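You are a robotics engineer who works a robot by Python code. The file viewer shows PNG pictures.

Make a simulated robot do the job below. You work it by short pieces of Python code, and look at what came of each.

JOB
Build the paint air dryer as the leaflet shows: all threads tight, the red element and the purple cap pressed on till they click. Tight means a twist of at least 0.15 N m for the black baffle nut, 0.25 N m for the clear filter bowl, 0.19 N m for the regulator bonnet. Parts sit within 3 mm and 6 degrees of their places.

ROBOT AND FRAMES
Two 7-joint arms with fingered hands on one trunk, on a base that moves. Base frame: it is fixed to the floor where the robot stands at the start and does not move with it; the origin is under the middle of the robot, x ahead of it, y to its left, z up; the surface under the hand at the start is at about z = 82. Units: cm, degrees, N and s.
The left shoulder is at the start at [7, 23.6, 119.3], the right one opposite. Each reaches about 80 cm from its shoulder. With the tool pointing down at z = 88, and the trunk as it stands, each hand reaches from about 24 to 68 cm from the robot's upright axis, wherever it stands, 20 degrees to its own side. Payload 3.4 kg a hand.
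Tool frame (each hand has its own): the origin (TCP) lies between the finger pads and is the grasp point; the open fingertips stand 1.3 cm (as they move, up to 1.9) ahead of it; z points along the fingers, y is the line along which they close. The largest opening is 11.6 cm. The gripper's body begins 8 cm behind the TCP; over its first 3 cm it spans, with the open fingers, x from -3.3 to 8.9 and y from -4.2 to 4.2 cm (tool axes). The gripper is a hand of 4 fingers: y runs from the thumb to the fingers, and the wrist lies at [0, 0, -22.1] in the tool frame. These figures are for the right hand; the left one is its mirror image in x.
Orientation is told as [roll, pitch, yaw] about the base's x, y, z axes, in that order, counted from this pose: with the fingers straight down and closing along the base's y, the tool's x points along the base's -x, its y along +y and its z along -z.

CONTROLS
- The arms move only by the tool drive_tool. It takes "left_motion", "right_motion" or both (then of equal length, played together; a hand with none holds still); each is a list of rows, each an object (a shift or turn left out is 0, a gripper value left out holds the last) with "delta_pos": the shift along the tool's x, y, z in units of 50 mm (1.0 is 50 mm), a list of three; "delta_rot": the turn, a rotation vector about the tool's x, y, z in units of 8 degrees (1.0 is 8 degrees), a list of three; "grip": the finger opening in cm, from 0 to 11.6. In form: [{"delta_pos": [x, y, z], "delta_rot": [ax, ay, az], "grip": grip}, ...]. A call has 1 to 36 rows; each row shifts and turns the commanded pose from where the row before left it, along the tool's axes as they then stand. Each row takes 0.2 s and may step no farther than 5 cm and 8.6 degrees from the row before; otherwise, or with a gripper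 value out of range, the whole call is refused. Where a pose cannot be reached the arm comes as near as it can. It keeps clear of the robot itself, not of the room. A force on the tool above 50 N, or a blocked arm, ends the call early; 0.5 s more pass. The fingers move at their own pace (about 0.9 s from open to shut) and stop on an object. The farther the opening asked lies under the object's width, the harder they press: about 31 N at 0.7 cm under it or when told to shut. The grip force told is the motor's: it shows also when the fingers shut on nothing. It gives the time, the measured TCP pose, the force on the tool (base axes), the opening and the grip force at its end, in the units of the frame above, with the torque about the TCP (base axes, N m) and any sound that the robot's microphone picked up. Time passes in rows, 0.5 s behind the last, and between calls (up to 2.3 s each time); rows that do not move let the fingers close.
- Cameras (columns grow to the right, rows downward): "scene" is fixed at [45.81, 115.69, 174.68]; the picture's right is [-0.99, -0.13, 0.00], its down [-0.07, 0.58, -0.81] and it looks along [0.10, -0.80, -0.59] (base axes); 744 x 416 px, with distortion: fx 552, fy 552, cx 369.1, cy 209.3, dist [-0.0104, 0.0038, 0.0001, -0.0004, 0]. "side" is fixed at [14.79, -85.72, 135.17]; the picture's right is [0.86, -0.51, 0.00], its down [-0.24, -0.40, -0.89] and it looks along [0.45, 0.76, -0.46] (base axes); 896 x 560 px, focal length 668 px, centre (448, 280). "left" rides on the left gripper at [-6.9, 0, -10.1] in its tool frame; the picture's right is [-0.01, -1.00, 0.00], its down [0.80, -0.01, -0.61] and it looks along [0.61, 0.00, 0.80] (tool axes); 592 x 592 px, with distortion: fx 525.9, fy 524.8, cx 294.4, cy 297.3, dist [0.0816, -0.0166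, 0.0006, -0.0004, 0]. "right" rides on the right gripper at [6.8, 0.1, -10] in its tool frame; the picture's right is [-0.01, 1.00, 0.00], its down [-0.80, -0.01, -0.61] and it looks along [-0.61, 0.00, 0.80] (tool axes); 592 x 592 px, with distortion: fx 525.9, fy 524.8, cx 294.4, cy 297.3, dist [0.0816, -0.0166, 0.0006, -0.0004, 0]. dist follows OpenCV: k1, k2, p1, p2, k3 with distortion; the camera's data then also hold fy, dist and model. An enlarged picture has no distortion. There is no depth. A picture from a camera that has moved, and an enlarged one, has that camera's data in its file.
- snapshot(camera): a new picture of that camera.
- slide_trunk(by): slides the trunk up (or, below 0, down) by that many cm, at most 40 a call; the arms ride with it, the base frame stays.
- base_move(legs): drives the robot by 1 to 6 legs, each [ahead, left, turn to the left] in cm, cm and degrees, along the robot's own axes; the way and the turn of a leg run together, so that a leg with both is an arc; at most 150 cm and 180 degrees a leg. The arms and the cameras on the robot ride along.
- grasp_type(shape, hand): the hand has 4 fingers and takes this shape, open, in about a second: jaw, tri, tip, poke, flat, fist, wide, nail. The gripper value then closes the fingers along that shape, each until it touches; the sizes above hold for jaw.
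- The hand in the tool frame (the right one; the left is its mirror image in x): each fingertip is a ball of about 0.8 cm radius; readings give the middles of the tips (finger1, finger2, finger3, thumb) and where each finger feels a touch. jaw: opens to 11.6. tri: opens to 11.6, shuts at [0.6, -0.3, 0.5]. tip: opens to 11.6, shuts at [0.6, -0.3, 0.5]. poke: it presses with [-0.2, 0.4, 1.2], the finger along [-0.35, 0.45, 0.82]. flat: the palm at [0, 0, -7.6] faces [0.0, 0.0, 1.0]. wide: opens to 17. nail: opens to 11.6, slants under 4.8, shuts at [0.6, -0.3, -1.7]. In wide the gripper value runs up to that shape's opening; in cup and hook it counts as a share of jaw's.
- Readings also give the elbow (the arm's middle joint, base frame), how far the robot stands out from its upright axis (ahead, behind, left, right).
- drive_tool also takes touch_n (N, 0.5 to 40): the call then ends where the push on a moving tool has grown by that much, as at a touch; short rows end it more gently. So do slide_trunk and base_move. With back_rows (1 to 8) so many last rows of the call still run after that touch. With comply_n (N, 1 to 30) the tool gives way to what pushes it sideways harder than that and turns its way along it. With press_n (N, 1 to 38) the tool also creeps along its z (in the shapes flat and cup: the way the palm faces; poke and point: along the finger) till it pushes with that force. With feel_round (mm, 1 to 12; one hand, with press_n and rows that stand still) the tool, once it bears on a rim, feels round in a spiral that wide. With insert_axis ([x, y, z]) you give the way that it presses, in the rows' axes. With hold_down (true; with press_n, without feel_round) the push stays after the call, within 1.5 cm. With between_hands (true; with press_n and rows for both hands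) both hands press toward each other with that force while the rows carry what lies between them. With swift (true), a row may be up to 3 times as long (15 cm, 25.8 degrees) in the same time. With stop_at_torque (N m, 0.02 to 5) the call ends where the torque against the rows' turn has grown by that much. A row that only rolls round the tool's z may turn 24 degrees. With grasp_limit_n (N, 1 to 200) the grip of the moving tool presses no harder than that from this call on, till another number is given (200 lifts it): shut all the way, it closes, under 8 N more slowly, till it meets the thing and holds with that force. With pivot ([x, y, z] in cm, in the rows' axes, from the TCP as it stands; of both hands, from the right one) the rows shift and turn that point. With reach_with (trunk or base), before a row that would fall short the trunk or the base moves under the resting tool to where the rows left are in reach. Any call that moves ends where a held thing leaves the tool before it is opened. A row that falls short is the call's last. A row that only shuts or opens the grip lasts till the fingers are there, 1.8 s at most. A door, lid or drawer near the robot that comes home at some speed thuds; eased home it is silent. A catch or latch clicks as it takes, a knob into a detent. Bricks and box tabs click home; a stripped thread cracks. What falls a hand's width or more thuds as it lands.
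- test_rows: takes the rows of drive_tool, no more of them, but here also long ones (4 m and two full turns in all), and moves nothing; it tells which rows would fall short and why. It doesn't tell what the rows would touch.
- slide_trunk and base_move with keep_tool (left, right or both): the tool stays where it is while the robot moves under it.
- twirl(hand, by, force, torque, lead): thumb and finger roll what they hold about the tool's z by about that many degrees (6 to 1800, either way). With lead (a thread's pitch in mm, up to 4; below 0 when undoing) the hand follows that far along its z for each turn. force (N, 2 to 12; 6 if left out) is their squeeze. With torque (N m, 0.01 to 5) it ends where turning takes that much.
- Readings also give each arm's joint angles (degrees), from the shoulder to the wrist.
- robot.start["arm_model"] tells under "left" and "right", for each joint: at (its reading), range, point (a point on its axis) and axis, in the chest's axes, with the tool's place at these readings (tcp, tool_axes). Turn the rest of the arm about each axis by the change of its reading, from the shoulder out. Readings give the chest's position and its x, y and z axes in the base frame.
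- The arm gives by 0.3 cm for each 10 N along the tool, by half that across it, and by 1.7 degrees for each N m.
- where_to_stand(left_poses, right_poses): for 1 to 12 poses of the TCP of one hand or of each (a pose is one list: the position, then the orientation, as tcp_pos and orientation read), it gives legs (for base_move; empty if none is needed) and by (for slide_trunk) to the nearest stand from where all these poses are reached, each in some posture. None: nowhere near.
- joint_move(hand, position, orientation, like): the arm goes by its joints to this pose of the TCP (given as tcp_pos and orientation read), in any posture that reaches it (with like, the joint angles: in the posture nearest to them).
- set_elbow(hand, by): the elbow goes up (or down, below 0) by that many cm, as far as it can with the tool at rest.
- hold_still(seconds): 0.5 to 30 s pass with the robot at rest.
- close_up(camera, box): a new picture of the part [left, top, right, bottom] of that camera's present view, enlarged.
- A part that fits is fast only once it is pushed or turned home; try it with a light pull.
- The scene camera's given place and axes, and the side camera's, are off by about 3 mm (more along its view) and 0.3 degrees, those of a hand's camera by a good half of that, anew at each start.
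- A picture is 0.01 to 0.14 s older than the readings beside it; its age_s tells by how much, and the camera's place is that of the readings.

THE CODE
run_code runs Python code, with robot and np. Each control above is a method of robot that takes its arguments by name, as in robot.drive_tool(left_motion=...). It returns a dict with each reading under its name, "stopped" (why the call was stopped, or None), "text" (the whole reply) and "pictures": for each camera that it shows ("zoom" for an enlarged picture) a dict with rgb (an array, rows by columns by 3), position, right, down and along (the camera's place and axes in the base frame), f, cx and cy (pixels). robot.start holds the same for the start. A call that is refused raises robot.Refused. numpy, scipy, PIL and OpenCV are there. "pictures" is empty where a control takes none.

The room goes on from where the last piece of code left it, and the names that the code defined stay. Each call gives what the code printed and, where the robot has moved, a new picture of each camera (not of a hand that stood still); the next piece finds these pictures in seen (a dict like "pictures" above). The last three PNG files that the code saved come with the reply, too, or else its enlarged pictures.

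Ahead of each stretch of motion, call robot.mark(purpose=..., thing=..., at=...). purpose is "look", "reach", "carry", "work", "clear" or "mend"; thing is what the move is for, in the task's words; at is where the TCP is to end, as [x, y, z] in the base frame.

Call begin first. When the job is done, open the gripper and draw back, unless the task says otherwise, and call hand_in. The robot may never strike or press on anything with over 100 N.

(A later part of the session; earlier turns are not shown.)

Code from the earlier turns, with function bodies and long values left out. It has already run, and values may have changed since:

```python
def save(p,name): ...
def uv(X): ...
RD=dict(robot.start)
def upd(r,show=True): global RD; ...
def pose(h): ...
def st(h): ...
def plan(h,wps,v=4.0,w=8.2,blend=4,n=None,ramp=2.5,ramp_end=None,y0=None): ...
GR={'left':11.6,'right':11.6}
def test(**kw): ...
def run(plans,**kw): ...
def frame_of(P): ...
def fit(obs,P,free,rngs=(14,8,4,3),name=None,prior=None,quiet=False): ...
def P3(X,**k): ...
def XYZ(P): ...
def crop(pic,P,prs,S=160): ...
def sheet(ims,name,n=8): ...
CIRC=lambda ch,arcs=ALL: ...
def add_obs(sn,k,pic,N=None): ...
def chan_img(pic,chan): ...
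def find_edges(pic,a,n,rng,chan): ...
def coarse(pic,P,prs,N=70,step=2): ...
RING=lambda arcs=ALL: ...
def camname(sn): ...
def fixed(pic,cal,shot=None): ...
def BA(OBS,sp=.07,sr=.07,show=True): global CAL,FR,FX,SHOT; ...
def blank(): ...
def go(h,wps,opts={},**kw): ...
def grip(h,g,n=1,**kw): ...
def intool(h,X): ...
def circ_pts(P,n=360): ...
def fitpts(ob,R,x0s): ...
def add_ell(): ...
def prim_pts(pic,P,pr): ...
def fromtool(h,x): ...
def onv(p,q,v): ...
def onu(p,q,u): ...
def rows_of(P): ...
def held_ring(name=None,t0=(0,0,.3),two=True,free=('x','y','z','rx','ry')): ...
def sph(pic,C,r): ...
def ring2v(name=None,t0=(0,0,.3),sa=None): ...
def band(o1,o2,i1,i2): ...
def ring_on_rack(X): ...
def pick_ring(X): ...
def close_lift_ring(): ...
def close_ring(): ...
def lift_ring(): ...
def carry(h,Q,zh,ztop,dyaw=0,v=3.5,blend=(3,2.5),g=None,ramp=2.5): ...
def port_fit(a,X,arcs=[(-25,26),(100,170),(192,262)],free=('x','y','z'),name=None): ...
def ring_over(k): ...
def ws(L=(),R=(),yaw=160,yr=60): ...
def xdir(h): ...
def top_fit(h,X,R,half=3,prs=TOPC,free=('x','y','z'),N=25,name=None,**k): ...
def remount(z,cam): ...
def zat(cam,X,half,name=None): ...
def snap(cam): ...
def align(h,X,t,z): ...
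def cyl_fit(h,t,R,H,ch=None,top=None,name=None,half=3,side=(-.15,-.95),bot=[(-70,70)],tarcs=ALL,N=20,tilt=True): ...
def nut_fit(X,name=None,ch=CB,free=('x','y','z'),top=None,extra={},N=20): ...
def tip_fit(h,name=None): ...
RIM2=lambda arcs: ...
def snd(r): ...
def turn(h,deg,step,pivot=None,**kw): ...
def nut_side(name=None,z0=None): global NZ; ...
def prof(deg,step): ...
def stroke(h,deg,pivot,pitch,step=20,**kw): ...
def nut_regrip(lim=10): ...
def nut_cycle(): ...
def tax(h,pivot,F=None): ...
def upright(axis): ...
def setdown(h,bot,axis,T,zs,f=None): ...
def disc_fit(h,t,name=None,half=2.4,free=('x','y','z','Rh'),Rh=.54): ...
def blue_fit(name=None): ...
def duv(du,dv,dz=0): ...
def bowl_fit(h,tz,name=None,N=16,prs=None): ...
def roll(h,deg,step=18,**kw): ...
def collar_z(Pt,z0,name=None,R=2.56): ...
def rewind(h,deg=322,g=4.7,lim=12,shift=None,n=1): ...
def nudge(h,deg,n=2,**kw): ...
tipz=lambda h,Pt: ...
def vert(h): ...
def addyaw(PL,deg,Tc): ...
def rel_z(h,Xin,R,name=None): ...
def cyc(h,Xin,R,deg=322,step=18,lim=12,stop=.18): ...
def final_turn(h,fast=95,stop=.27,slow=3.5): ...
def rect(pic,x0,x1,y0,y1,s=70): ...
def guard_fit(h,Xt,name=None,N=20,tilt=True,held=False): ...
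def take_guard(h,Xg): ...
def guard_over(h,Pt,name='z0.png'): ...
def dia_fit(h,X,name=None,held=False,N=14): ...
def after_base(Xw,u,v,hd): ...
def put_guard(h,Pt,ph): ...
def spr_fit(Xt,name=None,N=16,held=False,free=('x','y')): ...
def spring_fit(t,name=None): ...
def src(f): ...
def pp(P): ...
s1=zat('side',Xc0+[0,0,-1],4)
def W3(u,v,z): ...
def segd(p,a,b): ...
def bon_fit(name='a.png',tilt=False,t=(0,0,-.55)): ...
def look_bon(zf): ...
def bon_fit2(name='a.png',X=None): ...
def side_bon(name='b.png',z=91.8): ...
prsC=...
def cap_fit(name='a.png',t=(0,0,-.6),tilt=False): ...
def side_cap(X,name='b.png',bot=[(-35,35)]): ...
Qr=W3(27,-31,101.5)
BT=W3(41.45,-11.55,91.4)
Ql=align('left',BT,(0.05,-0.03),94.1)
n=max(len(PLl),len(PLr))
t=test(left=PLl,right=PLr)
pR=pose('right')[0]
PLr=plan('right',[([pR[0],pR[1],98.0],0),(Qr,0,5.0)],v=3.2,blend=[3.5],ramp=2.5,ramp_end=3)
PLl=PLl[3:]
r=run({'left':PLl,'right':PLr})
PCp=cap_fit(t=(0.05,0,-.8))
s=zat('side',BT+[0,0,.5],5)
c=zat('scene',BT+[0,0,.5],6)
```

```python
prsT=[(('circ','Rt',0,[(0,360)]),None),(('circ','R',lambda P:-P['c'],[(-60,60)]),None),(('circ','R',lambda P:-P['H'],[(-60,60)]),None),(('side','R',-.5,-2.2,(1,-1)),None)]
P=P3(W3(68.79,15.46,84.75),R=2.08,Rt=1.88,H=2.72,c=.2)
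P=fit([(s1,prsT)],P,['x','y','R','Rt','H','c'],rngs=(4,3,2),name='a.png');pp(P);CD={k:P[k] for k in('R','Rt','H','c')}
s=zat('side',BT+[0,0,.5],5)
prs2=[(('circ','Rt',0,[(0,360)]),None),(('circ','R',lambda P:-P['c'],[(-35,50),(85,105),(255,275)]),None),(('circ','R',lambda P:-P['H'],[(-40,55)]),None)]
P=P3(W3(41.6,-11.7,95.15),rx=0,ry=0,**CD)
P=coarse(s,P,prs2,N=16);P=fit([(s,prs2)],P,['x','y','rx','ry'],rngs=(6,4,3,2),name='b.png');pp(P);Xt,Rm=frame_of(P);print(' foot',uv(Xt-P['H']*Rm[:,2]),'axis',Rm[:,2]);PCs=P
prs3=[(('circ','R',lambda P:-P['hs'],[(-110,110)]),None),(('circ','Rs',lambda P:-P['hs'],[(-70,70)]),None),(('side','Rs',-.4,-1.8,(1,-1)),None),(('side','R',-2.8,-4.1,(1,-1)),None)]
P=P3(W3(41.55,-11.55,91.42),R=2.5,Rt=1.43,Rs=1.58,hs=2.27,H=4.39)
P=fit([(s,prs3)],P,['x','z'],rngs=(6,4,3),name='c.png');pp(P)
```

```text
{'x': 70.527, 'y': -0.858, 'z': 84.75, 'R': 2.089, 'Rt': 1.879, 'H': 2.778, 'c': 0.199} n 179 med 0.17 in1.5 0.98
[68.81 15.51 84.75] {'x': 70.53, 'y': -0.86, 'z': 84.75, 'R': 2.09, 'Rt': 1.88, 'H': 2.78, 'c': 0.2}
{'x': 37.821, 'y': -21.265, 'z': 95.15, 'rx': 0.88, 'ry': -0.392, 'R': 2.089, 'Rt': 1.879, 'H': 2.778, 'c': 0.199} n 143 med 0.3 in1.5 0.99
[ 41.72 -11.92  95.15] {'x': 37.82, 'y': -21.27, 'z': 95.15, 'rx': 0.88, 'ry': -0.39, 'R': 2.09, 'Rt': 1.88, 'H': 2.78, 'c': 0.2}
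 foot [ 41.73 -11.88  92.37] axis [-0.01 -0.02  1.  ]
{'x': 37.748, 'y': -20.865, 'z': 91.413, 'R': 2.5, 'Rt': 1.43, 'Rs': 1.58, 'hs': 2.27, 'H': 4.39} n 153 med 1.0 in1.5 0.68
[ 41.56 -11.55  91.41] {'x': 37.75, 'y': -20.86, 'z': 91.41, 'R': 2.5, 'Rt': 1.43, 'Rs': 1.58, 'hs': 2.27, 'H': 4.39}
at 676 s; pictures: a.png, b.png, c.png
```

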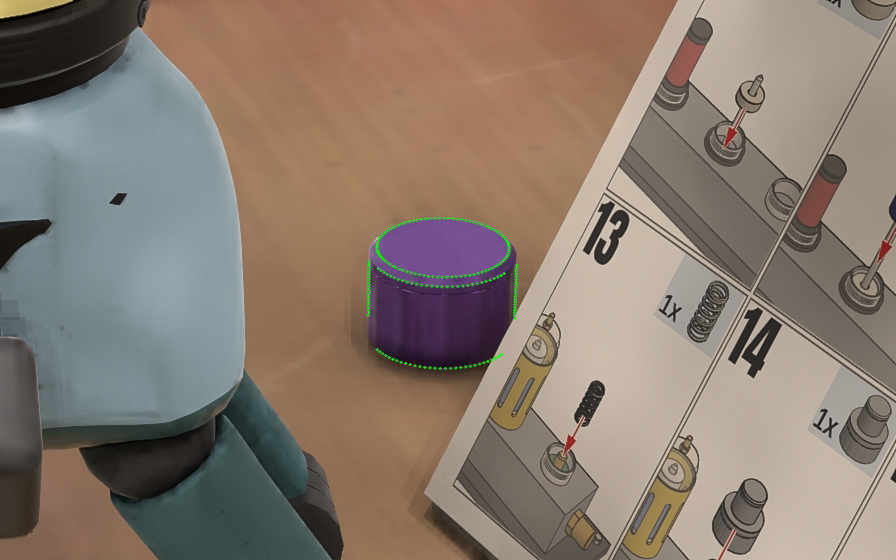

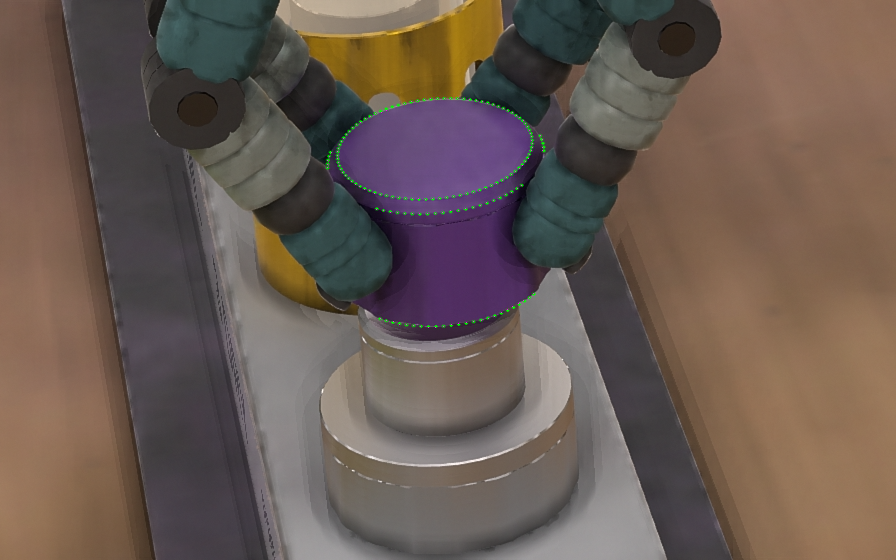

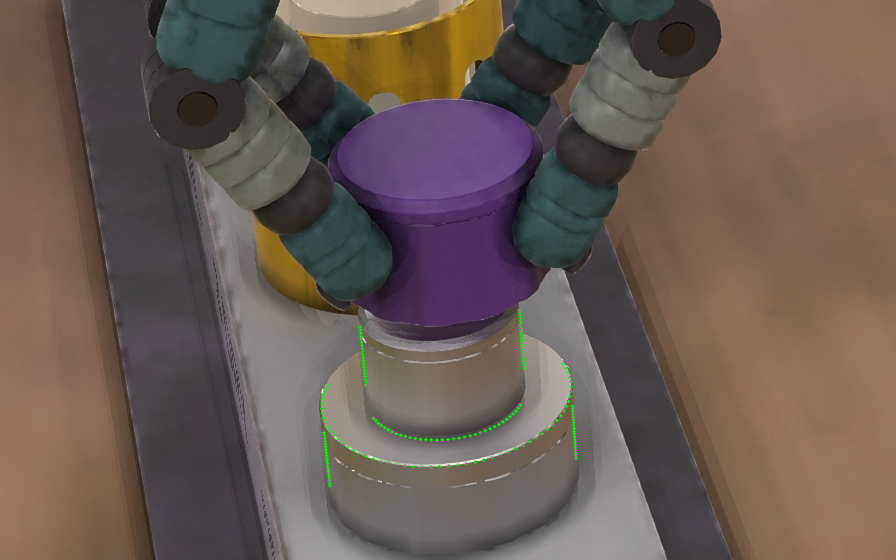

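```python
b=zat('left',fromtool('left',[0,0,.3]),3.8)
prs4=[(('circ','Rt',0,[(-75,75),(100,260)]),None),(('circ','R',lambda P:-P['H'],[(-15,15)]),None),(('circ','R',lambda P:-P['c'],[(70,105),(255,290)]),None)]
P=P3(XYZ(PCp),rx=0,ry=0,**CD)
P=fit([(b,prs4)],P,['x','y','z','rx','ry'],rngs=(8,5,3),name='a.png');pp(P);Xt,Rm=frame_of(P);print(' foot',uv(Xt-P['H']*Rm[:,2]),'axis',Rm[:,2],intool('left',Xt));PCh=P
b2=zat('left',BT+duv(0,1,-2.5),3.6)
prs5=[(('circ','R',lambda P:-P['hs'],[(-60,60)]),None),(('circ','Rs',lambda P:-P['hs'],[(-50,50)]),None),(('circ','R',lambda P:-P['H'],[(-50,50)]),None)]
P=P3(W3(41.45,-11.55,91.4),R=2.5,Rt=1.43,Rs=1.58,hs=2.2,H=4.35)
P=coarse(b2,P,prs5,N=16);P=fit([(b2,prs5)],P,['x','y'],rngs=(8,5,3),name='b.png');pp(P);PBh=P
```

```text
{'x': 37.734, 'y': -20.975, 'z': 95.132, 'rx': 0.941, 'ry': -0.302, 'R': 2.089, 'Rt': 1.879, 'H': 2.778, 'c': 0.199} n 99 med 0.36 in1.5 0.96
[ 41.57 -11.66  95.13] {'x': 37.73, 'y': -20.98, 'z': 95.13, 'rx': 0.94, 'ry': -0.3, 'R': 2.09, 'Rt': 1.88, 'H': 2.78, 'c': 0.2}
 foot [ 41.57 -11.61  92.35] axis [-0.01 -0.02  1.  ] [ 0.16 -0.03 -0.83]
{'x': 37.589, 'y': -20.759, 'z': 91.4, 'R': 2.5, 'Rt': 1.43, 'Rs': 1.58, 'hs': 2.2, 'H': 4.35} n 63 med 1.08 in1.5 0.7
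[ 41.38 -11.48  91.4 ] {'x': 37.59, 'y': -20.76, 'z': 91.4, 'R': 2.5, 'Rt': 1.43, 'Rs': 1.58, 'hs': 2.2, 'H': 4.35}
at 676 s; pictures: a.png, b.png
```

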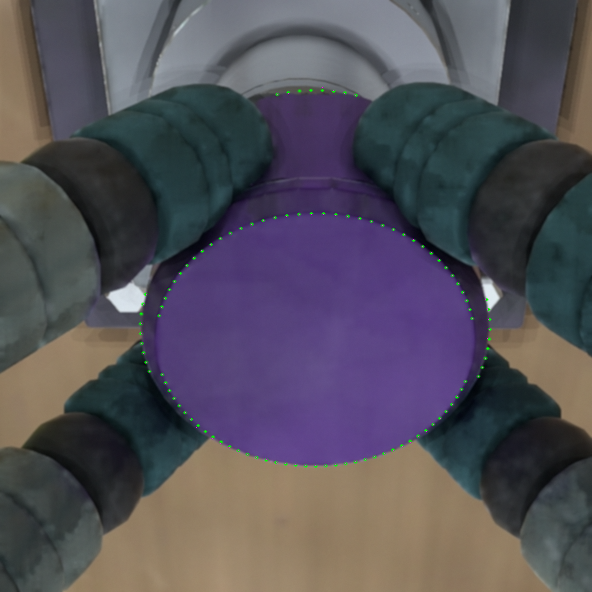

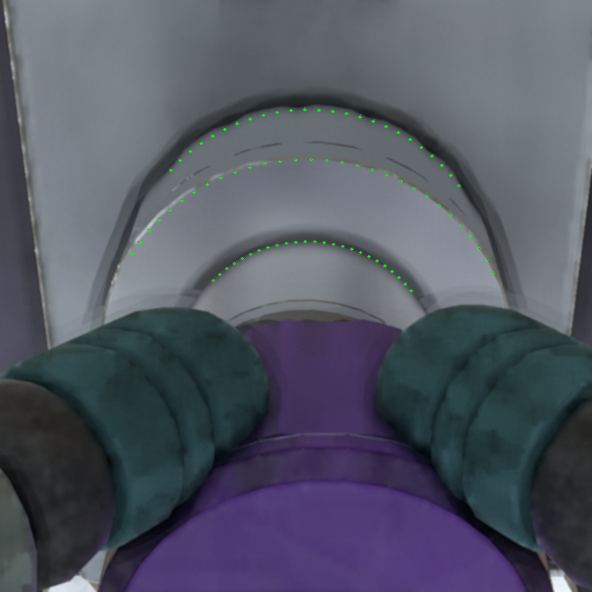

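```python
Xt,Rm=frame_of(PCh);foot=Xt-PCh['H']*Rm[:,2]+[0,0,-.05]
CF=intool('left',foot);CT=intool('left',Xt+[0,0,-.05])
TGT=foot+duv(-0.18,0.17,0)
PL=setdown('left',foot,Rm[:,2],TGT[:2],[92.1,91.8,91.62],f=[.6])
robot.mark(purpose='carry',thing='purple cap',at=[float(x) for x in PL[-1][0]])
r=run({'left':PL},touch_n=3)
def chk_cap():
    Xt0=fromtool('left',CT);print('foot by pose',uv(fromtool('left',CF)),'target',uv(TGT))
    s=zat('side',BT+[0,0,0],5)
    P=P3(Xt0+duv(.15,-.1,0),rx=0,ry=0,**CD)
    P=coarse(s,P,prs2,N=12);P=fit([(s,prs2)],P,['x','y','rx','ry'],rngs=(6,4,3,2),name='b.png',quiet=True);Xt,Rm=frame_of(P);print(' side: foot',uv(Xt-P['H']*Rm[:,2]),'tilt',round(P['rx'],1),round(P['ry'],1),'(bonnet 41.56 -11.55)')
    b=zat('left',fromtool('left',[0,0,.3]),3.8)
    P=P3(Xt0,rx=0,ry=0,**CD)
    P=fit([(b,prs4)],P,['x','y','z','rx','ry'],rngs=(8,5,3),name='a.png',quiet=True);Xt,Rm=frame_of(P);print(' hand: foot',uv(Xt-P['H']*Rm[:,2]),'tilt',round(P['rx'],1),round(P['ry'],1),'top in tool',intool('left',Xt))
    b2=zat('left',BT+duv(0,1,-2.5),3.6)
    prs5=[(('circ','R',lambda P:-P['hs'],[(-45,45)]),None),(('circ','R',lambda P:-P['H'],[(-50,50)]),None)]
    P=P3(W3(41.4,-11.5,91.4),R=2.5,Rt=1.43,Rs=1.58,hs=2.2,H=4.35)
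    P=coarse(b2,P,prs5,N=14);P=fit([(b2,prs5)],P,['x','y'],rngs=(8,5,3),name='c.png',quiet=True);print(' hand: bonnet',uv(XYZ(P)))
chk_cap()
```

```text
left t 677.1 p [ 37.65 -20.67  93.47] uv [ 41.42 -11.38] o [0.1, 1.1, 76.4] F [-0.3, -0.2, -0.8] T [-0.01, -0.01, 0.0] open 1.99 12.6 q [80.9, -1.3, -87.5, 85.3, 80.0, -90.9, -53.6] stopped None
   err [ 0.04 -0.1  -0.14] rows 3
foot by pose [ 41.45 -11.54  91.48] target [ 41.39 -11.44  92.3 ]
 side: foot [ 41.59 -11.5   91.48] tilt -0.0 -0.0 (bonnet 41.56 -11.55)
 hand: foot [ 41.45 -11.55  91.52] tilt -0.2 0.1 top in tool [ 0.17 -0.03 -0.83]
 hand: bonnet [ 41.38 -11.48  91.4 ]
at 677 s; pictures: scene, left, side, b.png, a.png, c.png
```

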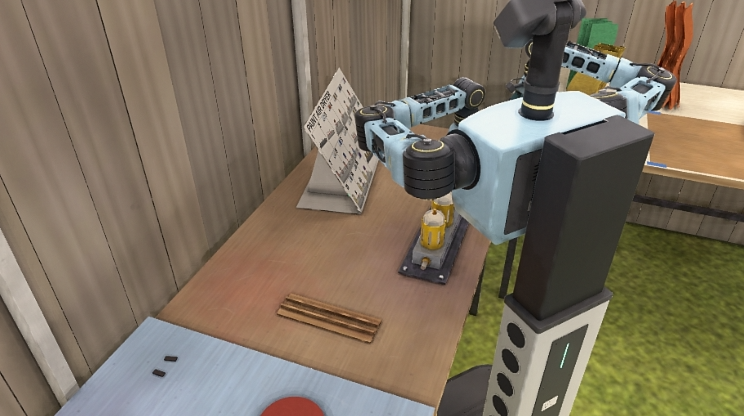

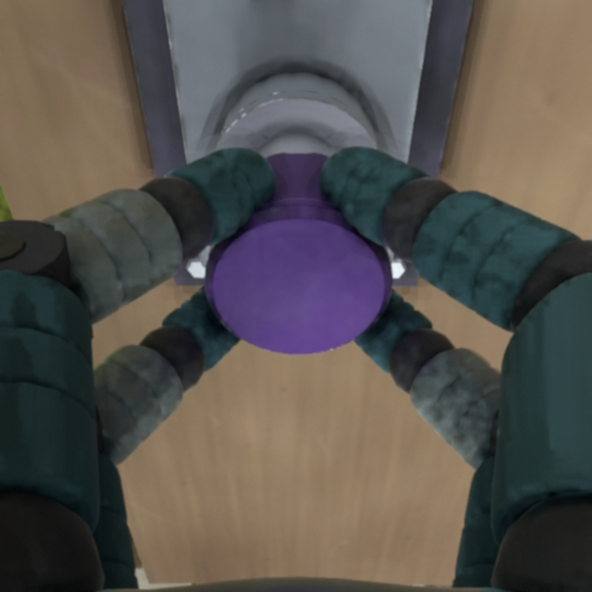

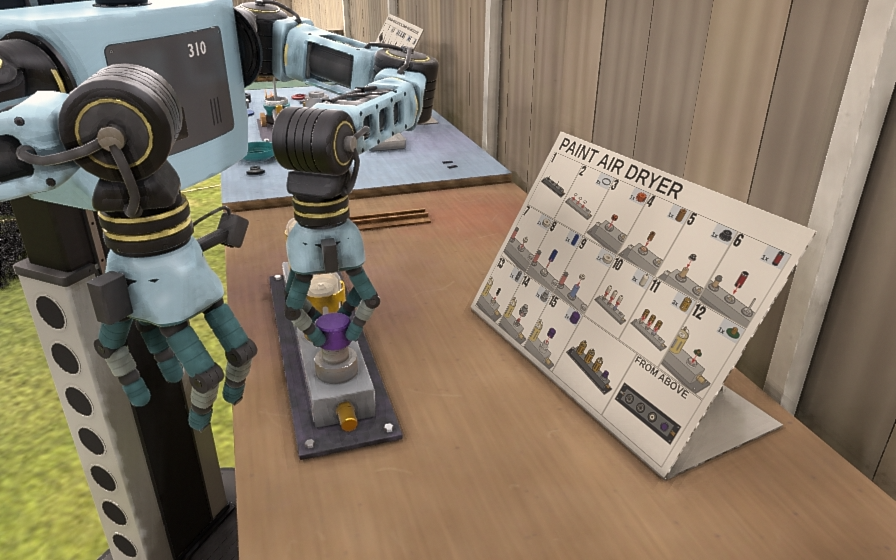

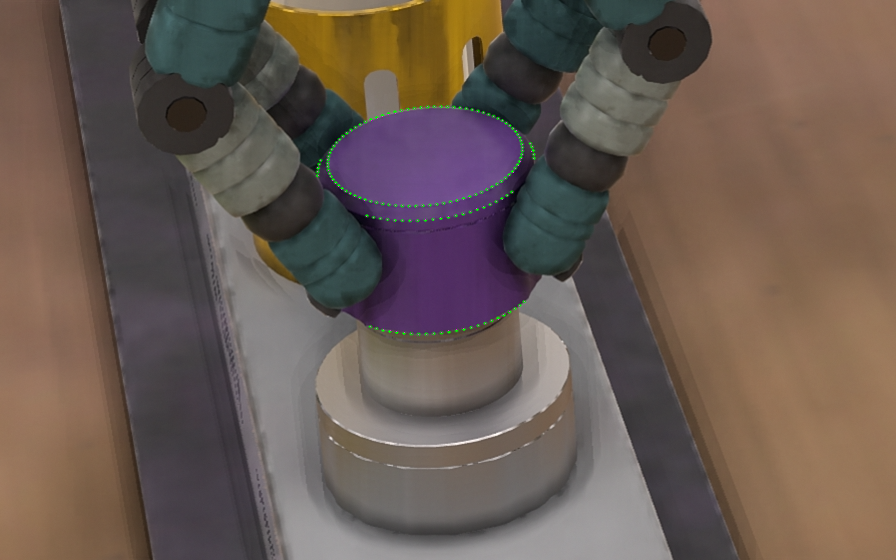

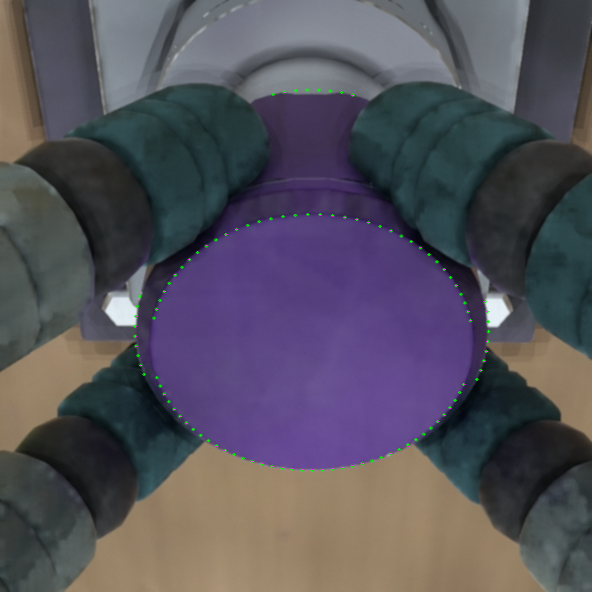

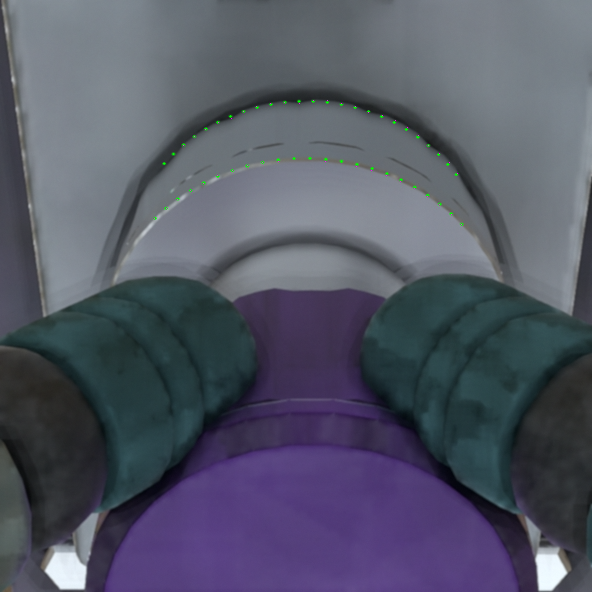

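```python
p,R_=pose('left')
def vrows(h,dzs,side=np.zeros(3)):
    R_=pose(h)[1]
    return [dict(delta_pos=[float(x) for x in R_.T@(np.array([0,0,-dz])+(side if i==0 else 0))/5]) for i,dz in enumerate(dzs)]
robot.mark(purpose='carry',thing='purple cap',at=[float(x) for x in p-[0,0,2.0]])
r=upd(robot.drive_tool(left_motion=vrows('left',[.15,.2,.25,.3,.3,.3,.2,.15,.15,.12,.12,.12,.1],duv(-.03,.0,0)),touch_n=4))
st('left');print(snd(r),r.get('left_touch'))
chk_cap()
```

```text
left t 680.2 p [ 37.59 -20.69  91.38] uv [ 41.36 -11.42] o [0.0, 1.1, 76.3] F [0.2, -4.0, -1.4] T [-0.02, -0.05, 0.01] open 1.82 11.5 q [78.8, -1.2, -89.3, 85.0, 78.0, -88.9, -53.7] stopped stopped in row 13 (left hand): the force on the tool changed by as much as was asked; the commanded pose now lies on the row's line, as far along as the tool got
["left joints allow a turn about the tool's z of: [110.0, -240.0]", 'heard: snap', "stopped in row 13 (left hand): the force on the tool changed by as much as was asked; the commanded pose now lies on the row's line, as far along as the tool got"]
None [[-1.45, 1.14, 0.74], [1.54, 1.53, 0.37], [1.58, -1.57, 0.57], [-1.44, -1.24, 0.73]]
foot by pose [ 41.4  -11.57  89.39] target [ 41.39 -11.44  92.3 ]
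 side: foot [ 41.53 -11.77  89.39] tilt -0.2 -0.0 (bonnet 41.56 -11.55)
 hand: foot [ 41.42 -11.56  89.42] tilt 0.1 -0.1 top in tool [ 0.17 -0.05 -0.81]
 hand: bonnet [ 41.43 -11.59  91.4 ]
at 680 s; pictures: scene, left, side, b.png, a.png, c.png
```

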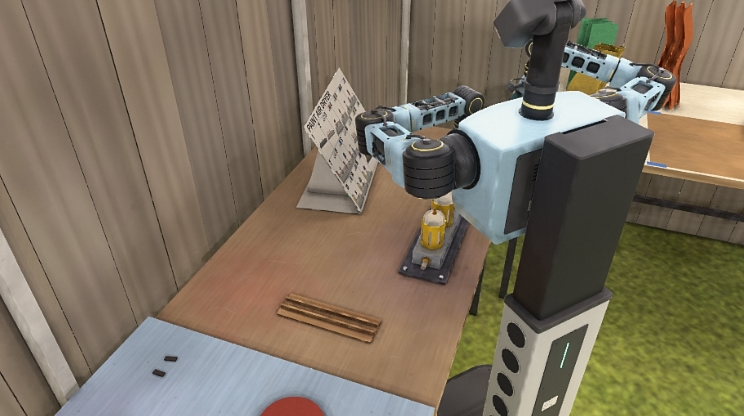

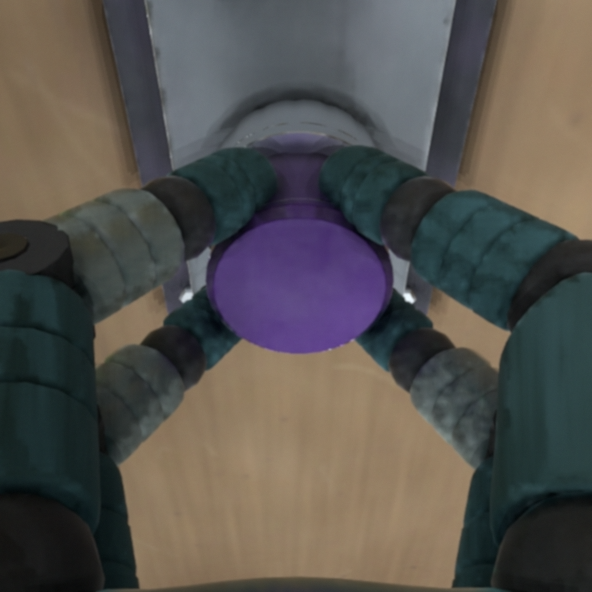

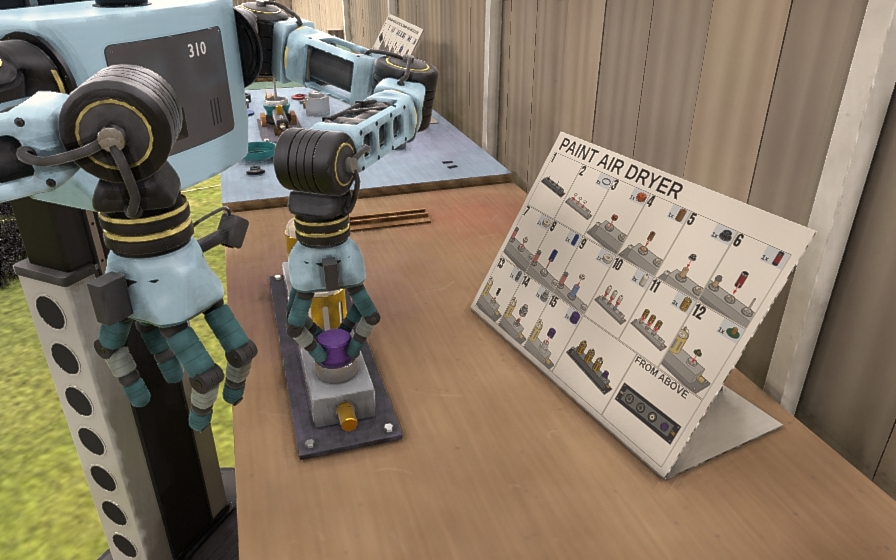

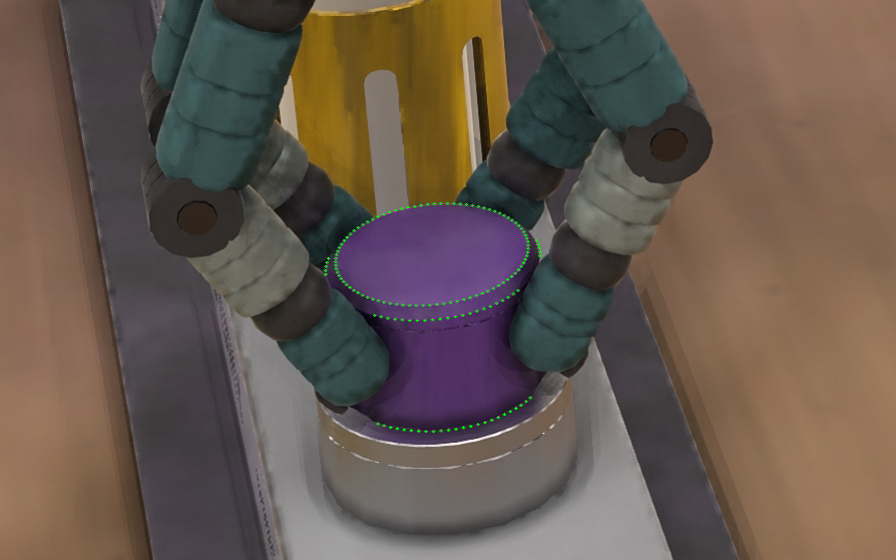

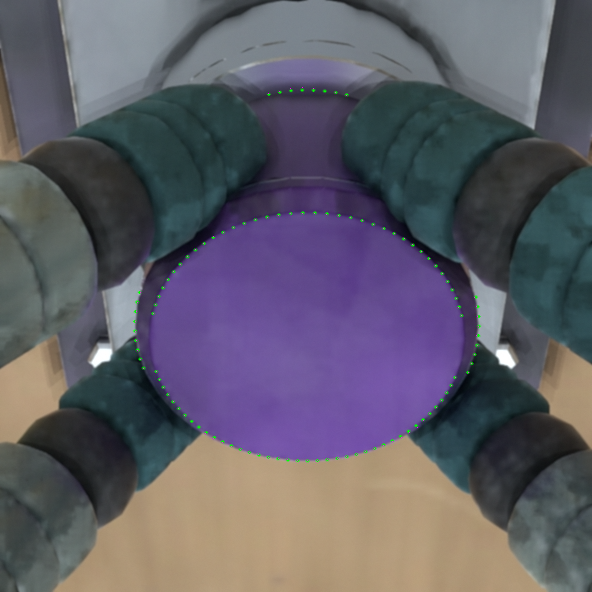

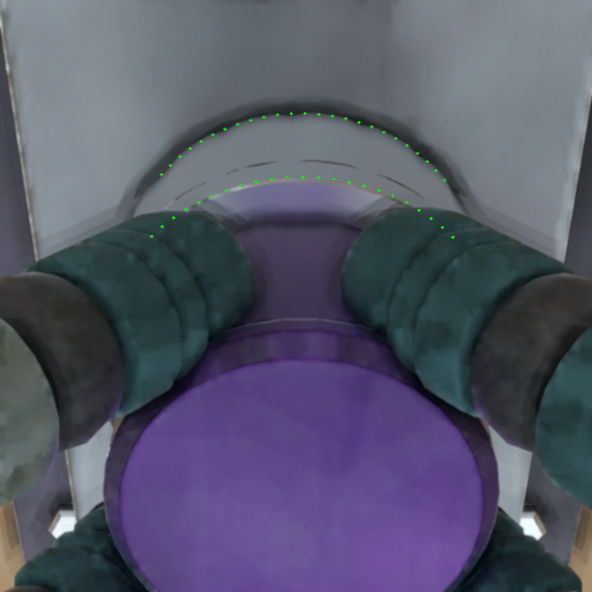

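```python
p=pose('left')[0]
robot.mark(purpose='work',thing='purple cap',at=[float(x) for x in p-[0,0,.3]])
rows=vrows('left',[.1,.1,.1,.1,.08,.08],np.array([0,-.08,0]));rows[0]['grip']=0
r=upd(robot.drive_tool(left_motion=rows,touch_n=12,grasp_limit_n=20))
st('left');print([l for l in r['text'].split('\n') if 'heard' in l],r.get('left_touch'))
chk_cap()
```

```text
left t 681.8 p [ 37.59 -20.51  91.29] uv [ 41.32 -11.24] o [0.1, 1.0, 76.1] F [1.2, 0.5, 11.5] T [0.16, 0.04, -0.07] open 1.94 19.5 q [78.6, -1.6, -89.3, 84.0, 78.0, -88.8, -54.3] stopped None
[] [[-1.39, 1.11, 0.91], [1.59, 1.36, 0.41], [1.66, -1.6, 0.42], [-1.54, -1.16, 0.77]]
foot by pose [ 41.35 -11.39  89.3 ] target [ 41.39 -11.44  92.3 ]
 side: foot [ 41.54 -11.62  89.3 ] tilt -0.1 -0.1 (bonnet 41.56 -11.55)
 hand: foot [ 41.38 -11.4   89.38] tilt -0.1 -0.1 top in tool [ 0.17 -0.06 -0.86]
 hand: bonnet [ 41.39 -11.41  91.4 ]
at 682 s; pictures: scene, side, b.png, a.png, c.png
```

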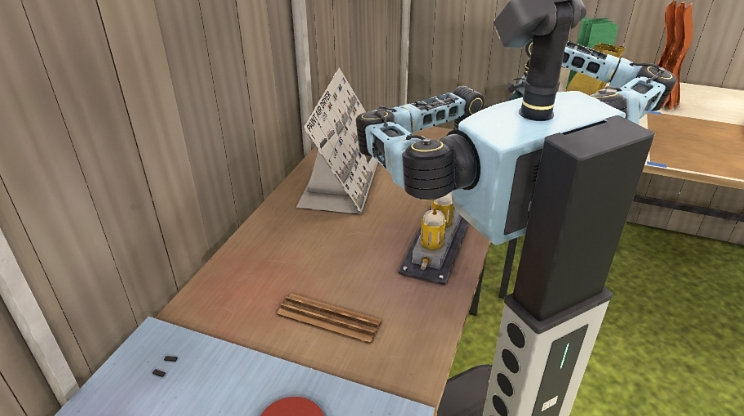

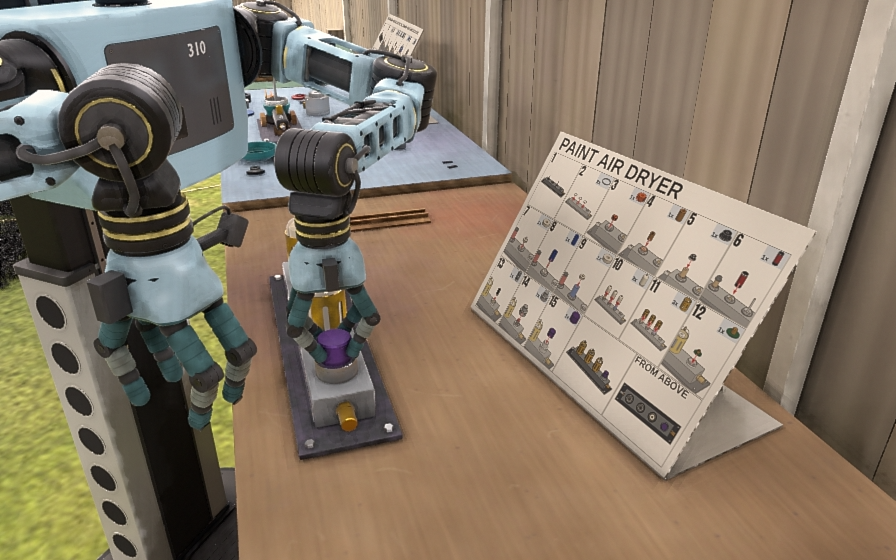

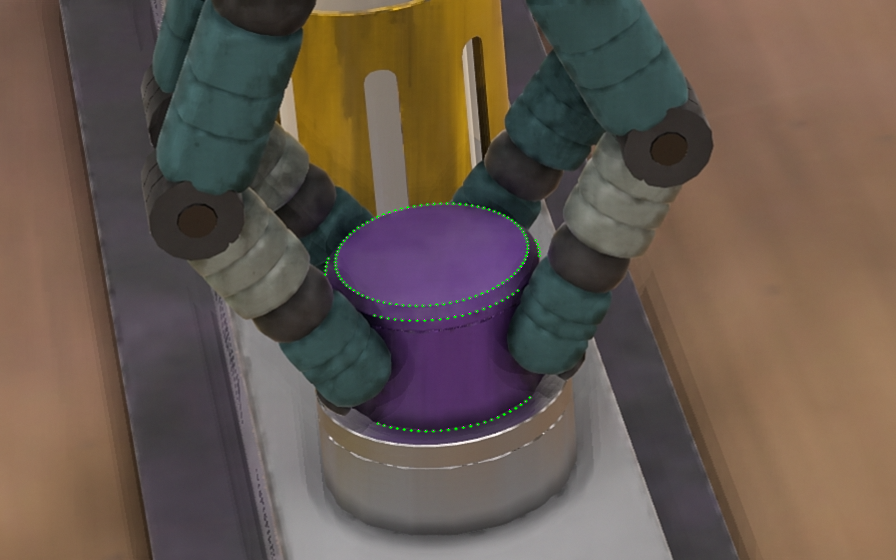

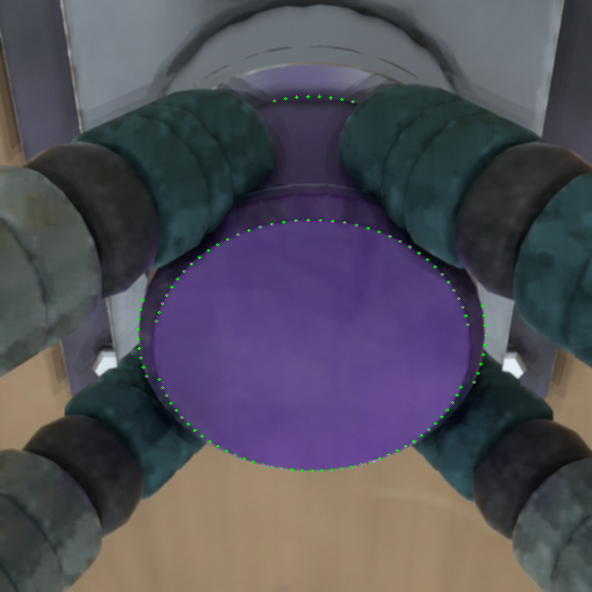

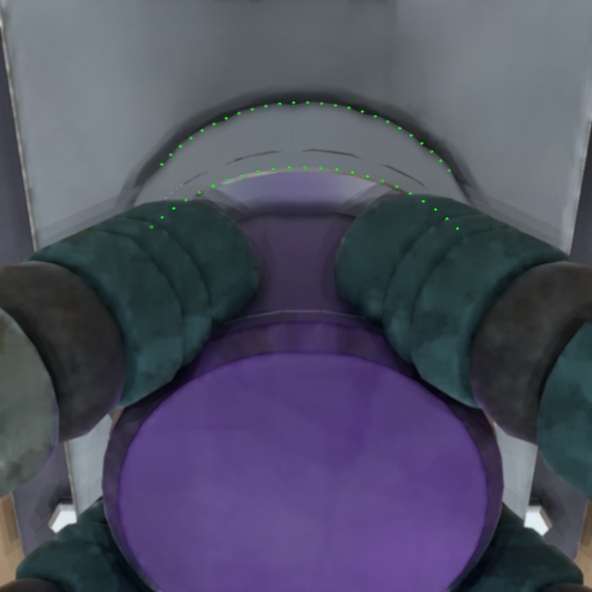

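```python
robot.mark(purpose='work',thing='purple cap',at=[float(x) for x in pose('left')[0]+[0,0,.2]])
r=upd(robot.drive_tool(left_motion=vrows('left',[-.2,-.2,-.12,-.07])))
st('left');print([l for l in r['text'].split('\n') if 'heard' in l],r.get('left_touch'))
s=zat('side',BT+[0,0,0],5);save(s,'b.png')
```

```text
left t 682.6 p [ 37.59 -20.52  91.31] uv [ 41.32 -11.25] o [0.1, 1.0, 76.1] F [1.4, 1.1, -2.2] T [0.05, 0.05, -0.04] open 1.94 20.3 q [78.7, -1.6, -89.2, 84.3, 78.0, -89.0, -54.1] stopped None
[] [[-1.39, 1.08, 0.9], [1.6, 1.36, 0.32], [1.57, -1.57, 0.39], [-1.66, -1.14, 0.78]]
at 683 s; pictures: scene, side, b.png
```

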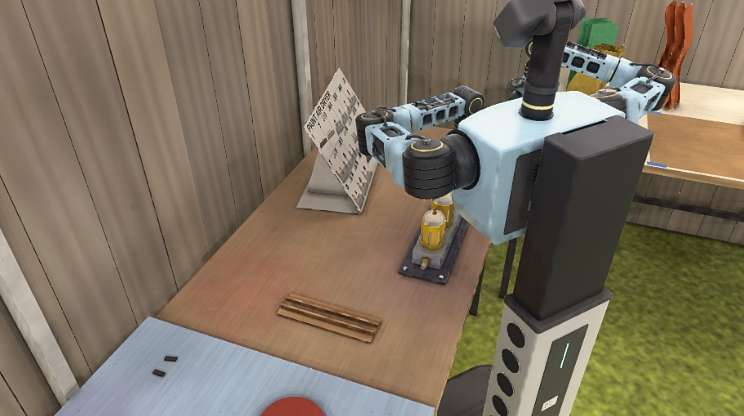

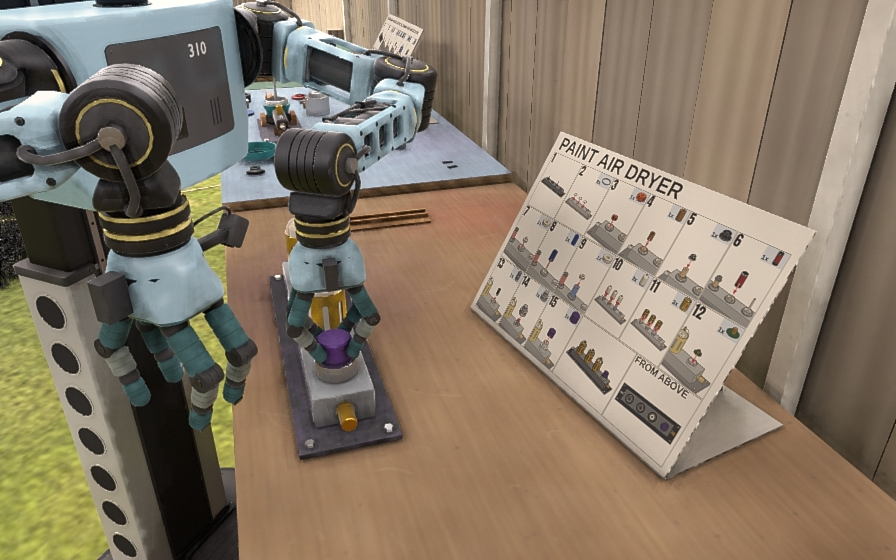

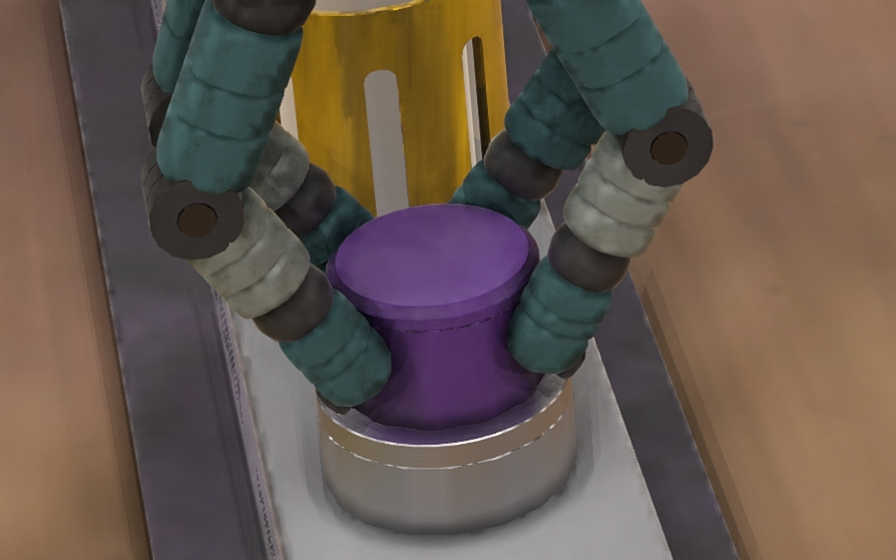

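```python
r=upd(robot.drive_tool(left_motion=vrows('left',[-.08])))
st('left');print([l for l in r['text'].split('\n') if 'heard' in l])
chk_cap()
```

```text
left t 683.1 p [ 37.6  -20.52  91.33] uv [ 41.33 -11.25] o [0.1, 1.0, 76.1] F [-0.6, 2.0, -5.5] T [0.03, 0.01, -0.03] open 1.9 20.2 q [78.7, -1.5, -89.2, 84.5, 78.0, -89.0, -54.1] stopped None
[]
foot by pose [ 41.36 -11.4   89.34] target [ 41.39 -11.44  92.3 ]
 side: foot [ 41.53 -11.69  89.34] tilt -0.1 -0.1 (bonnet 41.56 -11.55)
 hand: foot [ 41.39 -11.41  89.39] tilt 0.1 -0.1 top in tool [ 0.18 -0.05 -0.84]
 hand: bonnet [ 41.4  -11.42  91.4 ]
at 683 s; pictures: scene, side, b.png, a.png, c.png
```

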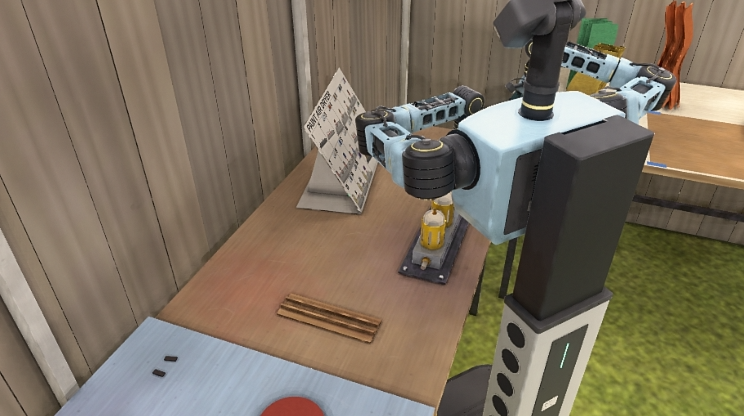

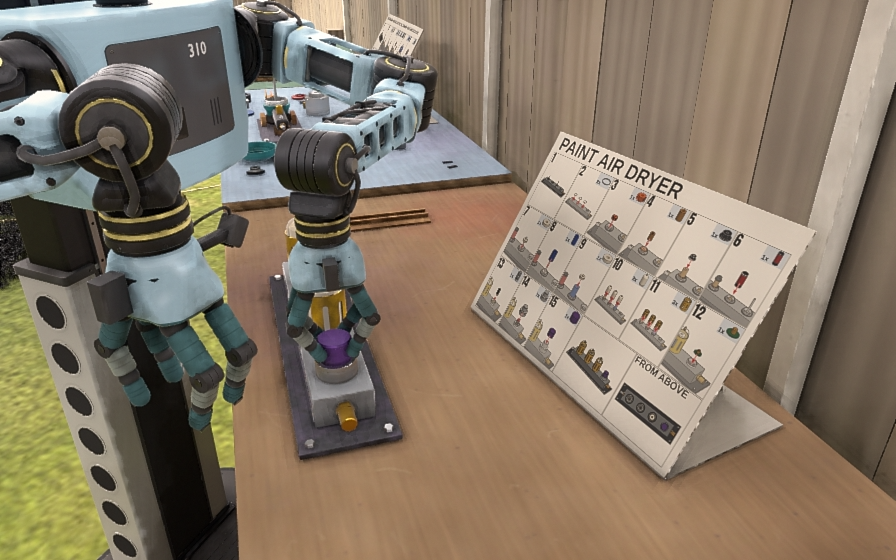

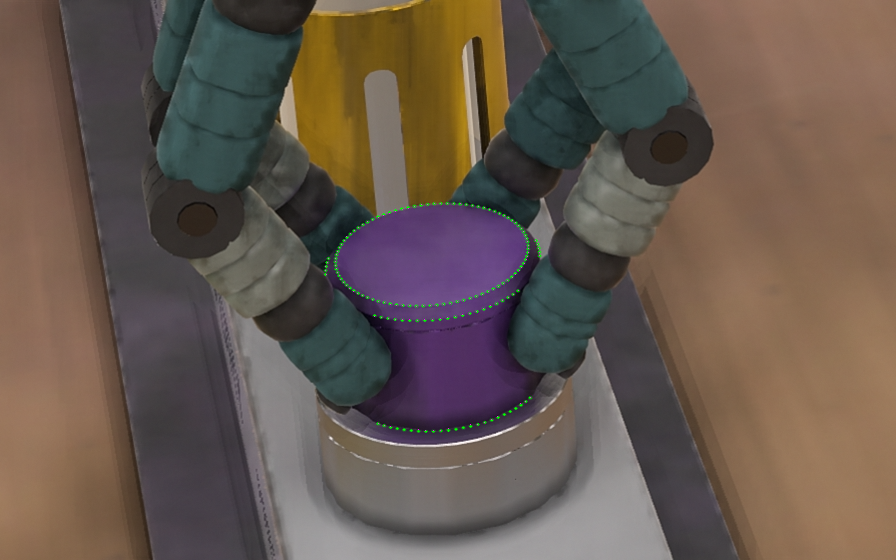

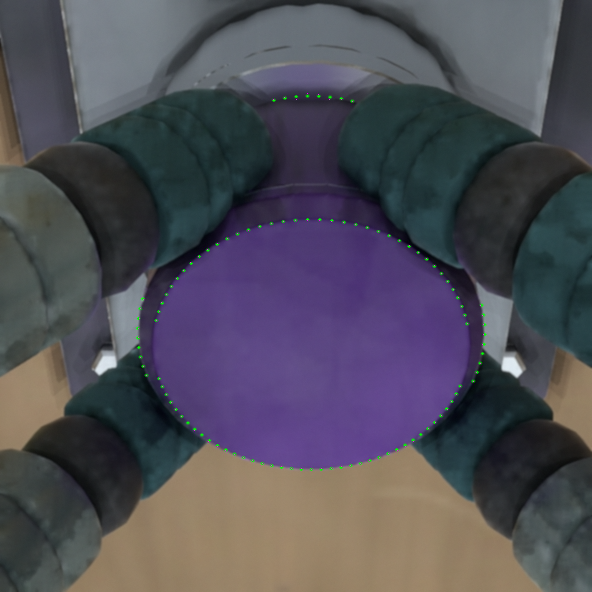

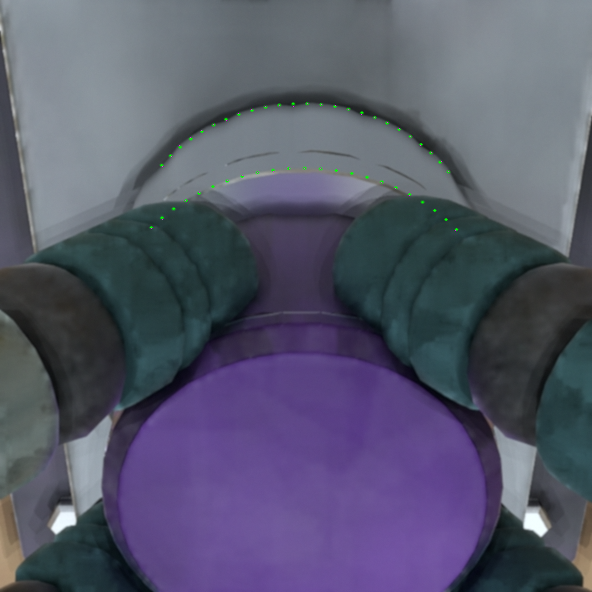

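```python
Qe=W3(55,4,104)
robot.mark(purpose='clear',thing='purple cap',at=[float(x) for x in Qe])
rows=vrows('left',[.14]);rows[0]['grip']=4.6;rows+=[dict(delta_pos=[0,0,0],grip=4.6)]
r=upd(robot.drive_tool(left_motion=rows));GR['left']=4.6;st('left');print(r.get('left_touch'),RD['left_fingertips'])
if RD['left_opening']>3.6:
    p=pose('left')[0]
    PL=plan('left',[([p[0],p[1],102.5],0),(Qe,0,6.0)],v=3.2,blend=[3.5],ramp=2.5,ramp_end=3)
    t=test(left=PL);print(t[:80])
    if t.startswith('every'):
        r=run({'left':PL})
        s=zat('side',W3(41.5,0,90),13);save(s,'a.png')
        c=zat('scene',W3(41.5,3,90),16);save(c,'b.png')
        s=zat('side',BT+[0,0,-1],5);save(s,'c.png')
```

```text
left t 684.1 p [ 37.62 -20.73  91.4 ] uv [ 41.4  -11.45] o [-0.1, 1.1, 76.3] F [-0.1, -0.1, -0.5] T [-0.02, -0.02, -0.01] open 4.84 0.0 q [78.7, -1.5, -89.2, 84.4, 77.9, -88.9, -54.0] stopped None
None [[-1.89, 3.29, 0.42], [1.88, 3.16, 0.41], [1.9, -3.22, 0.45], [-1.74, -3.2, 0.51]]
every row is in reach
left fingertips at the last pose, as now bent (base frame)
left t 687.4 p [ 54.49  -8.95 104.  ] uv [55.08  3.92] o [0.4, -0.1, 76.2] F [0.5, 0.3, 0.2] T [0.01, 0.01, -0.01] open 5.95 0.1 q [88.0, 38.6, -76.0, 115.4, 94.4, -102.0, -62.8] stopped None
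   err [ 0.06 -0.09  0.  ] rows 13
at 687 s; pictures: scene, left, side, a.png, b.png, c.png
```

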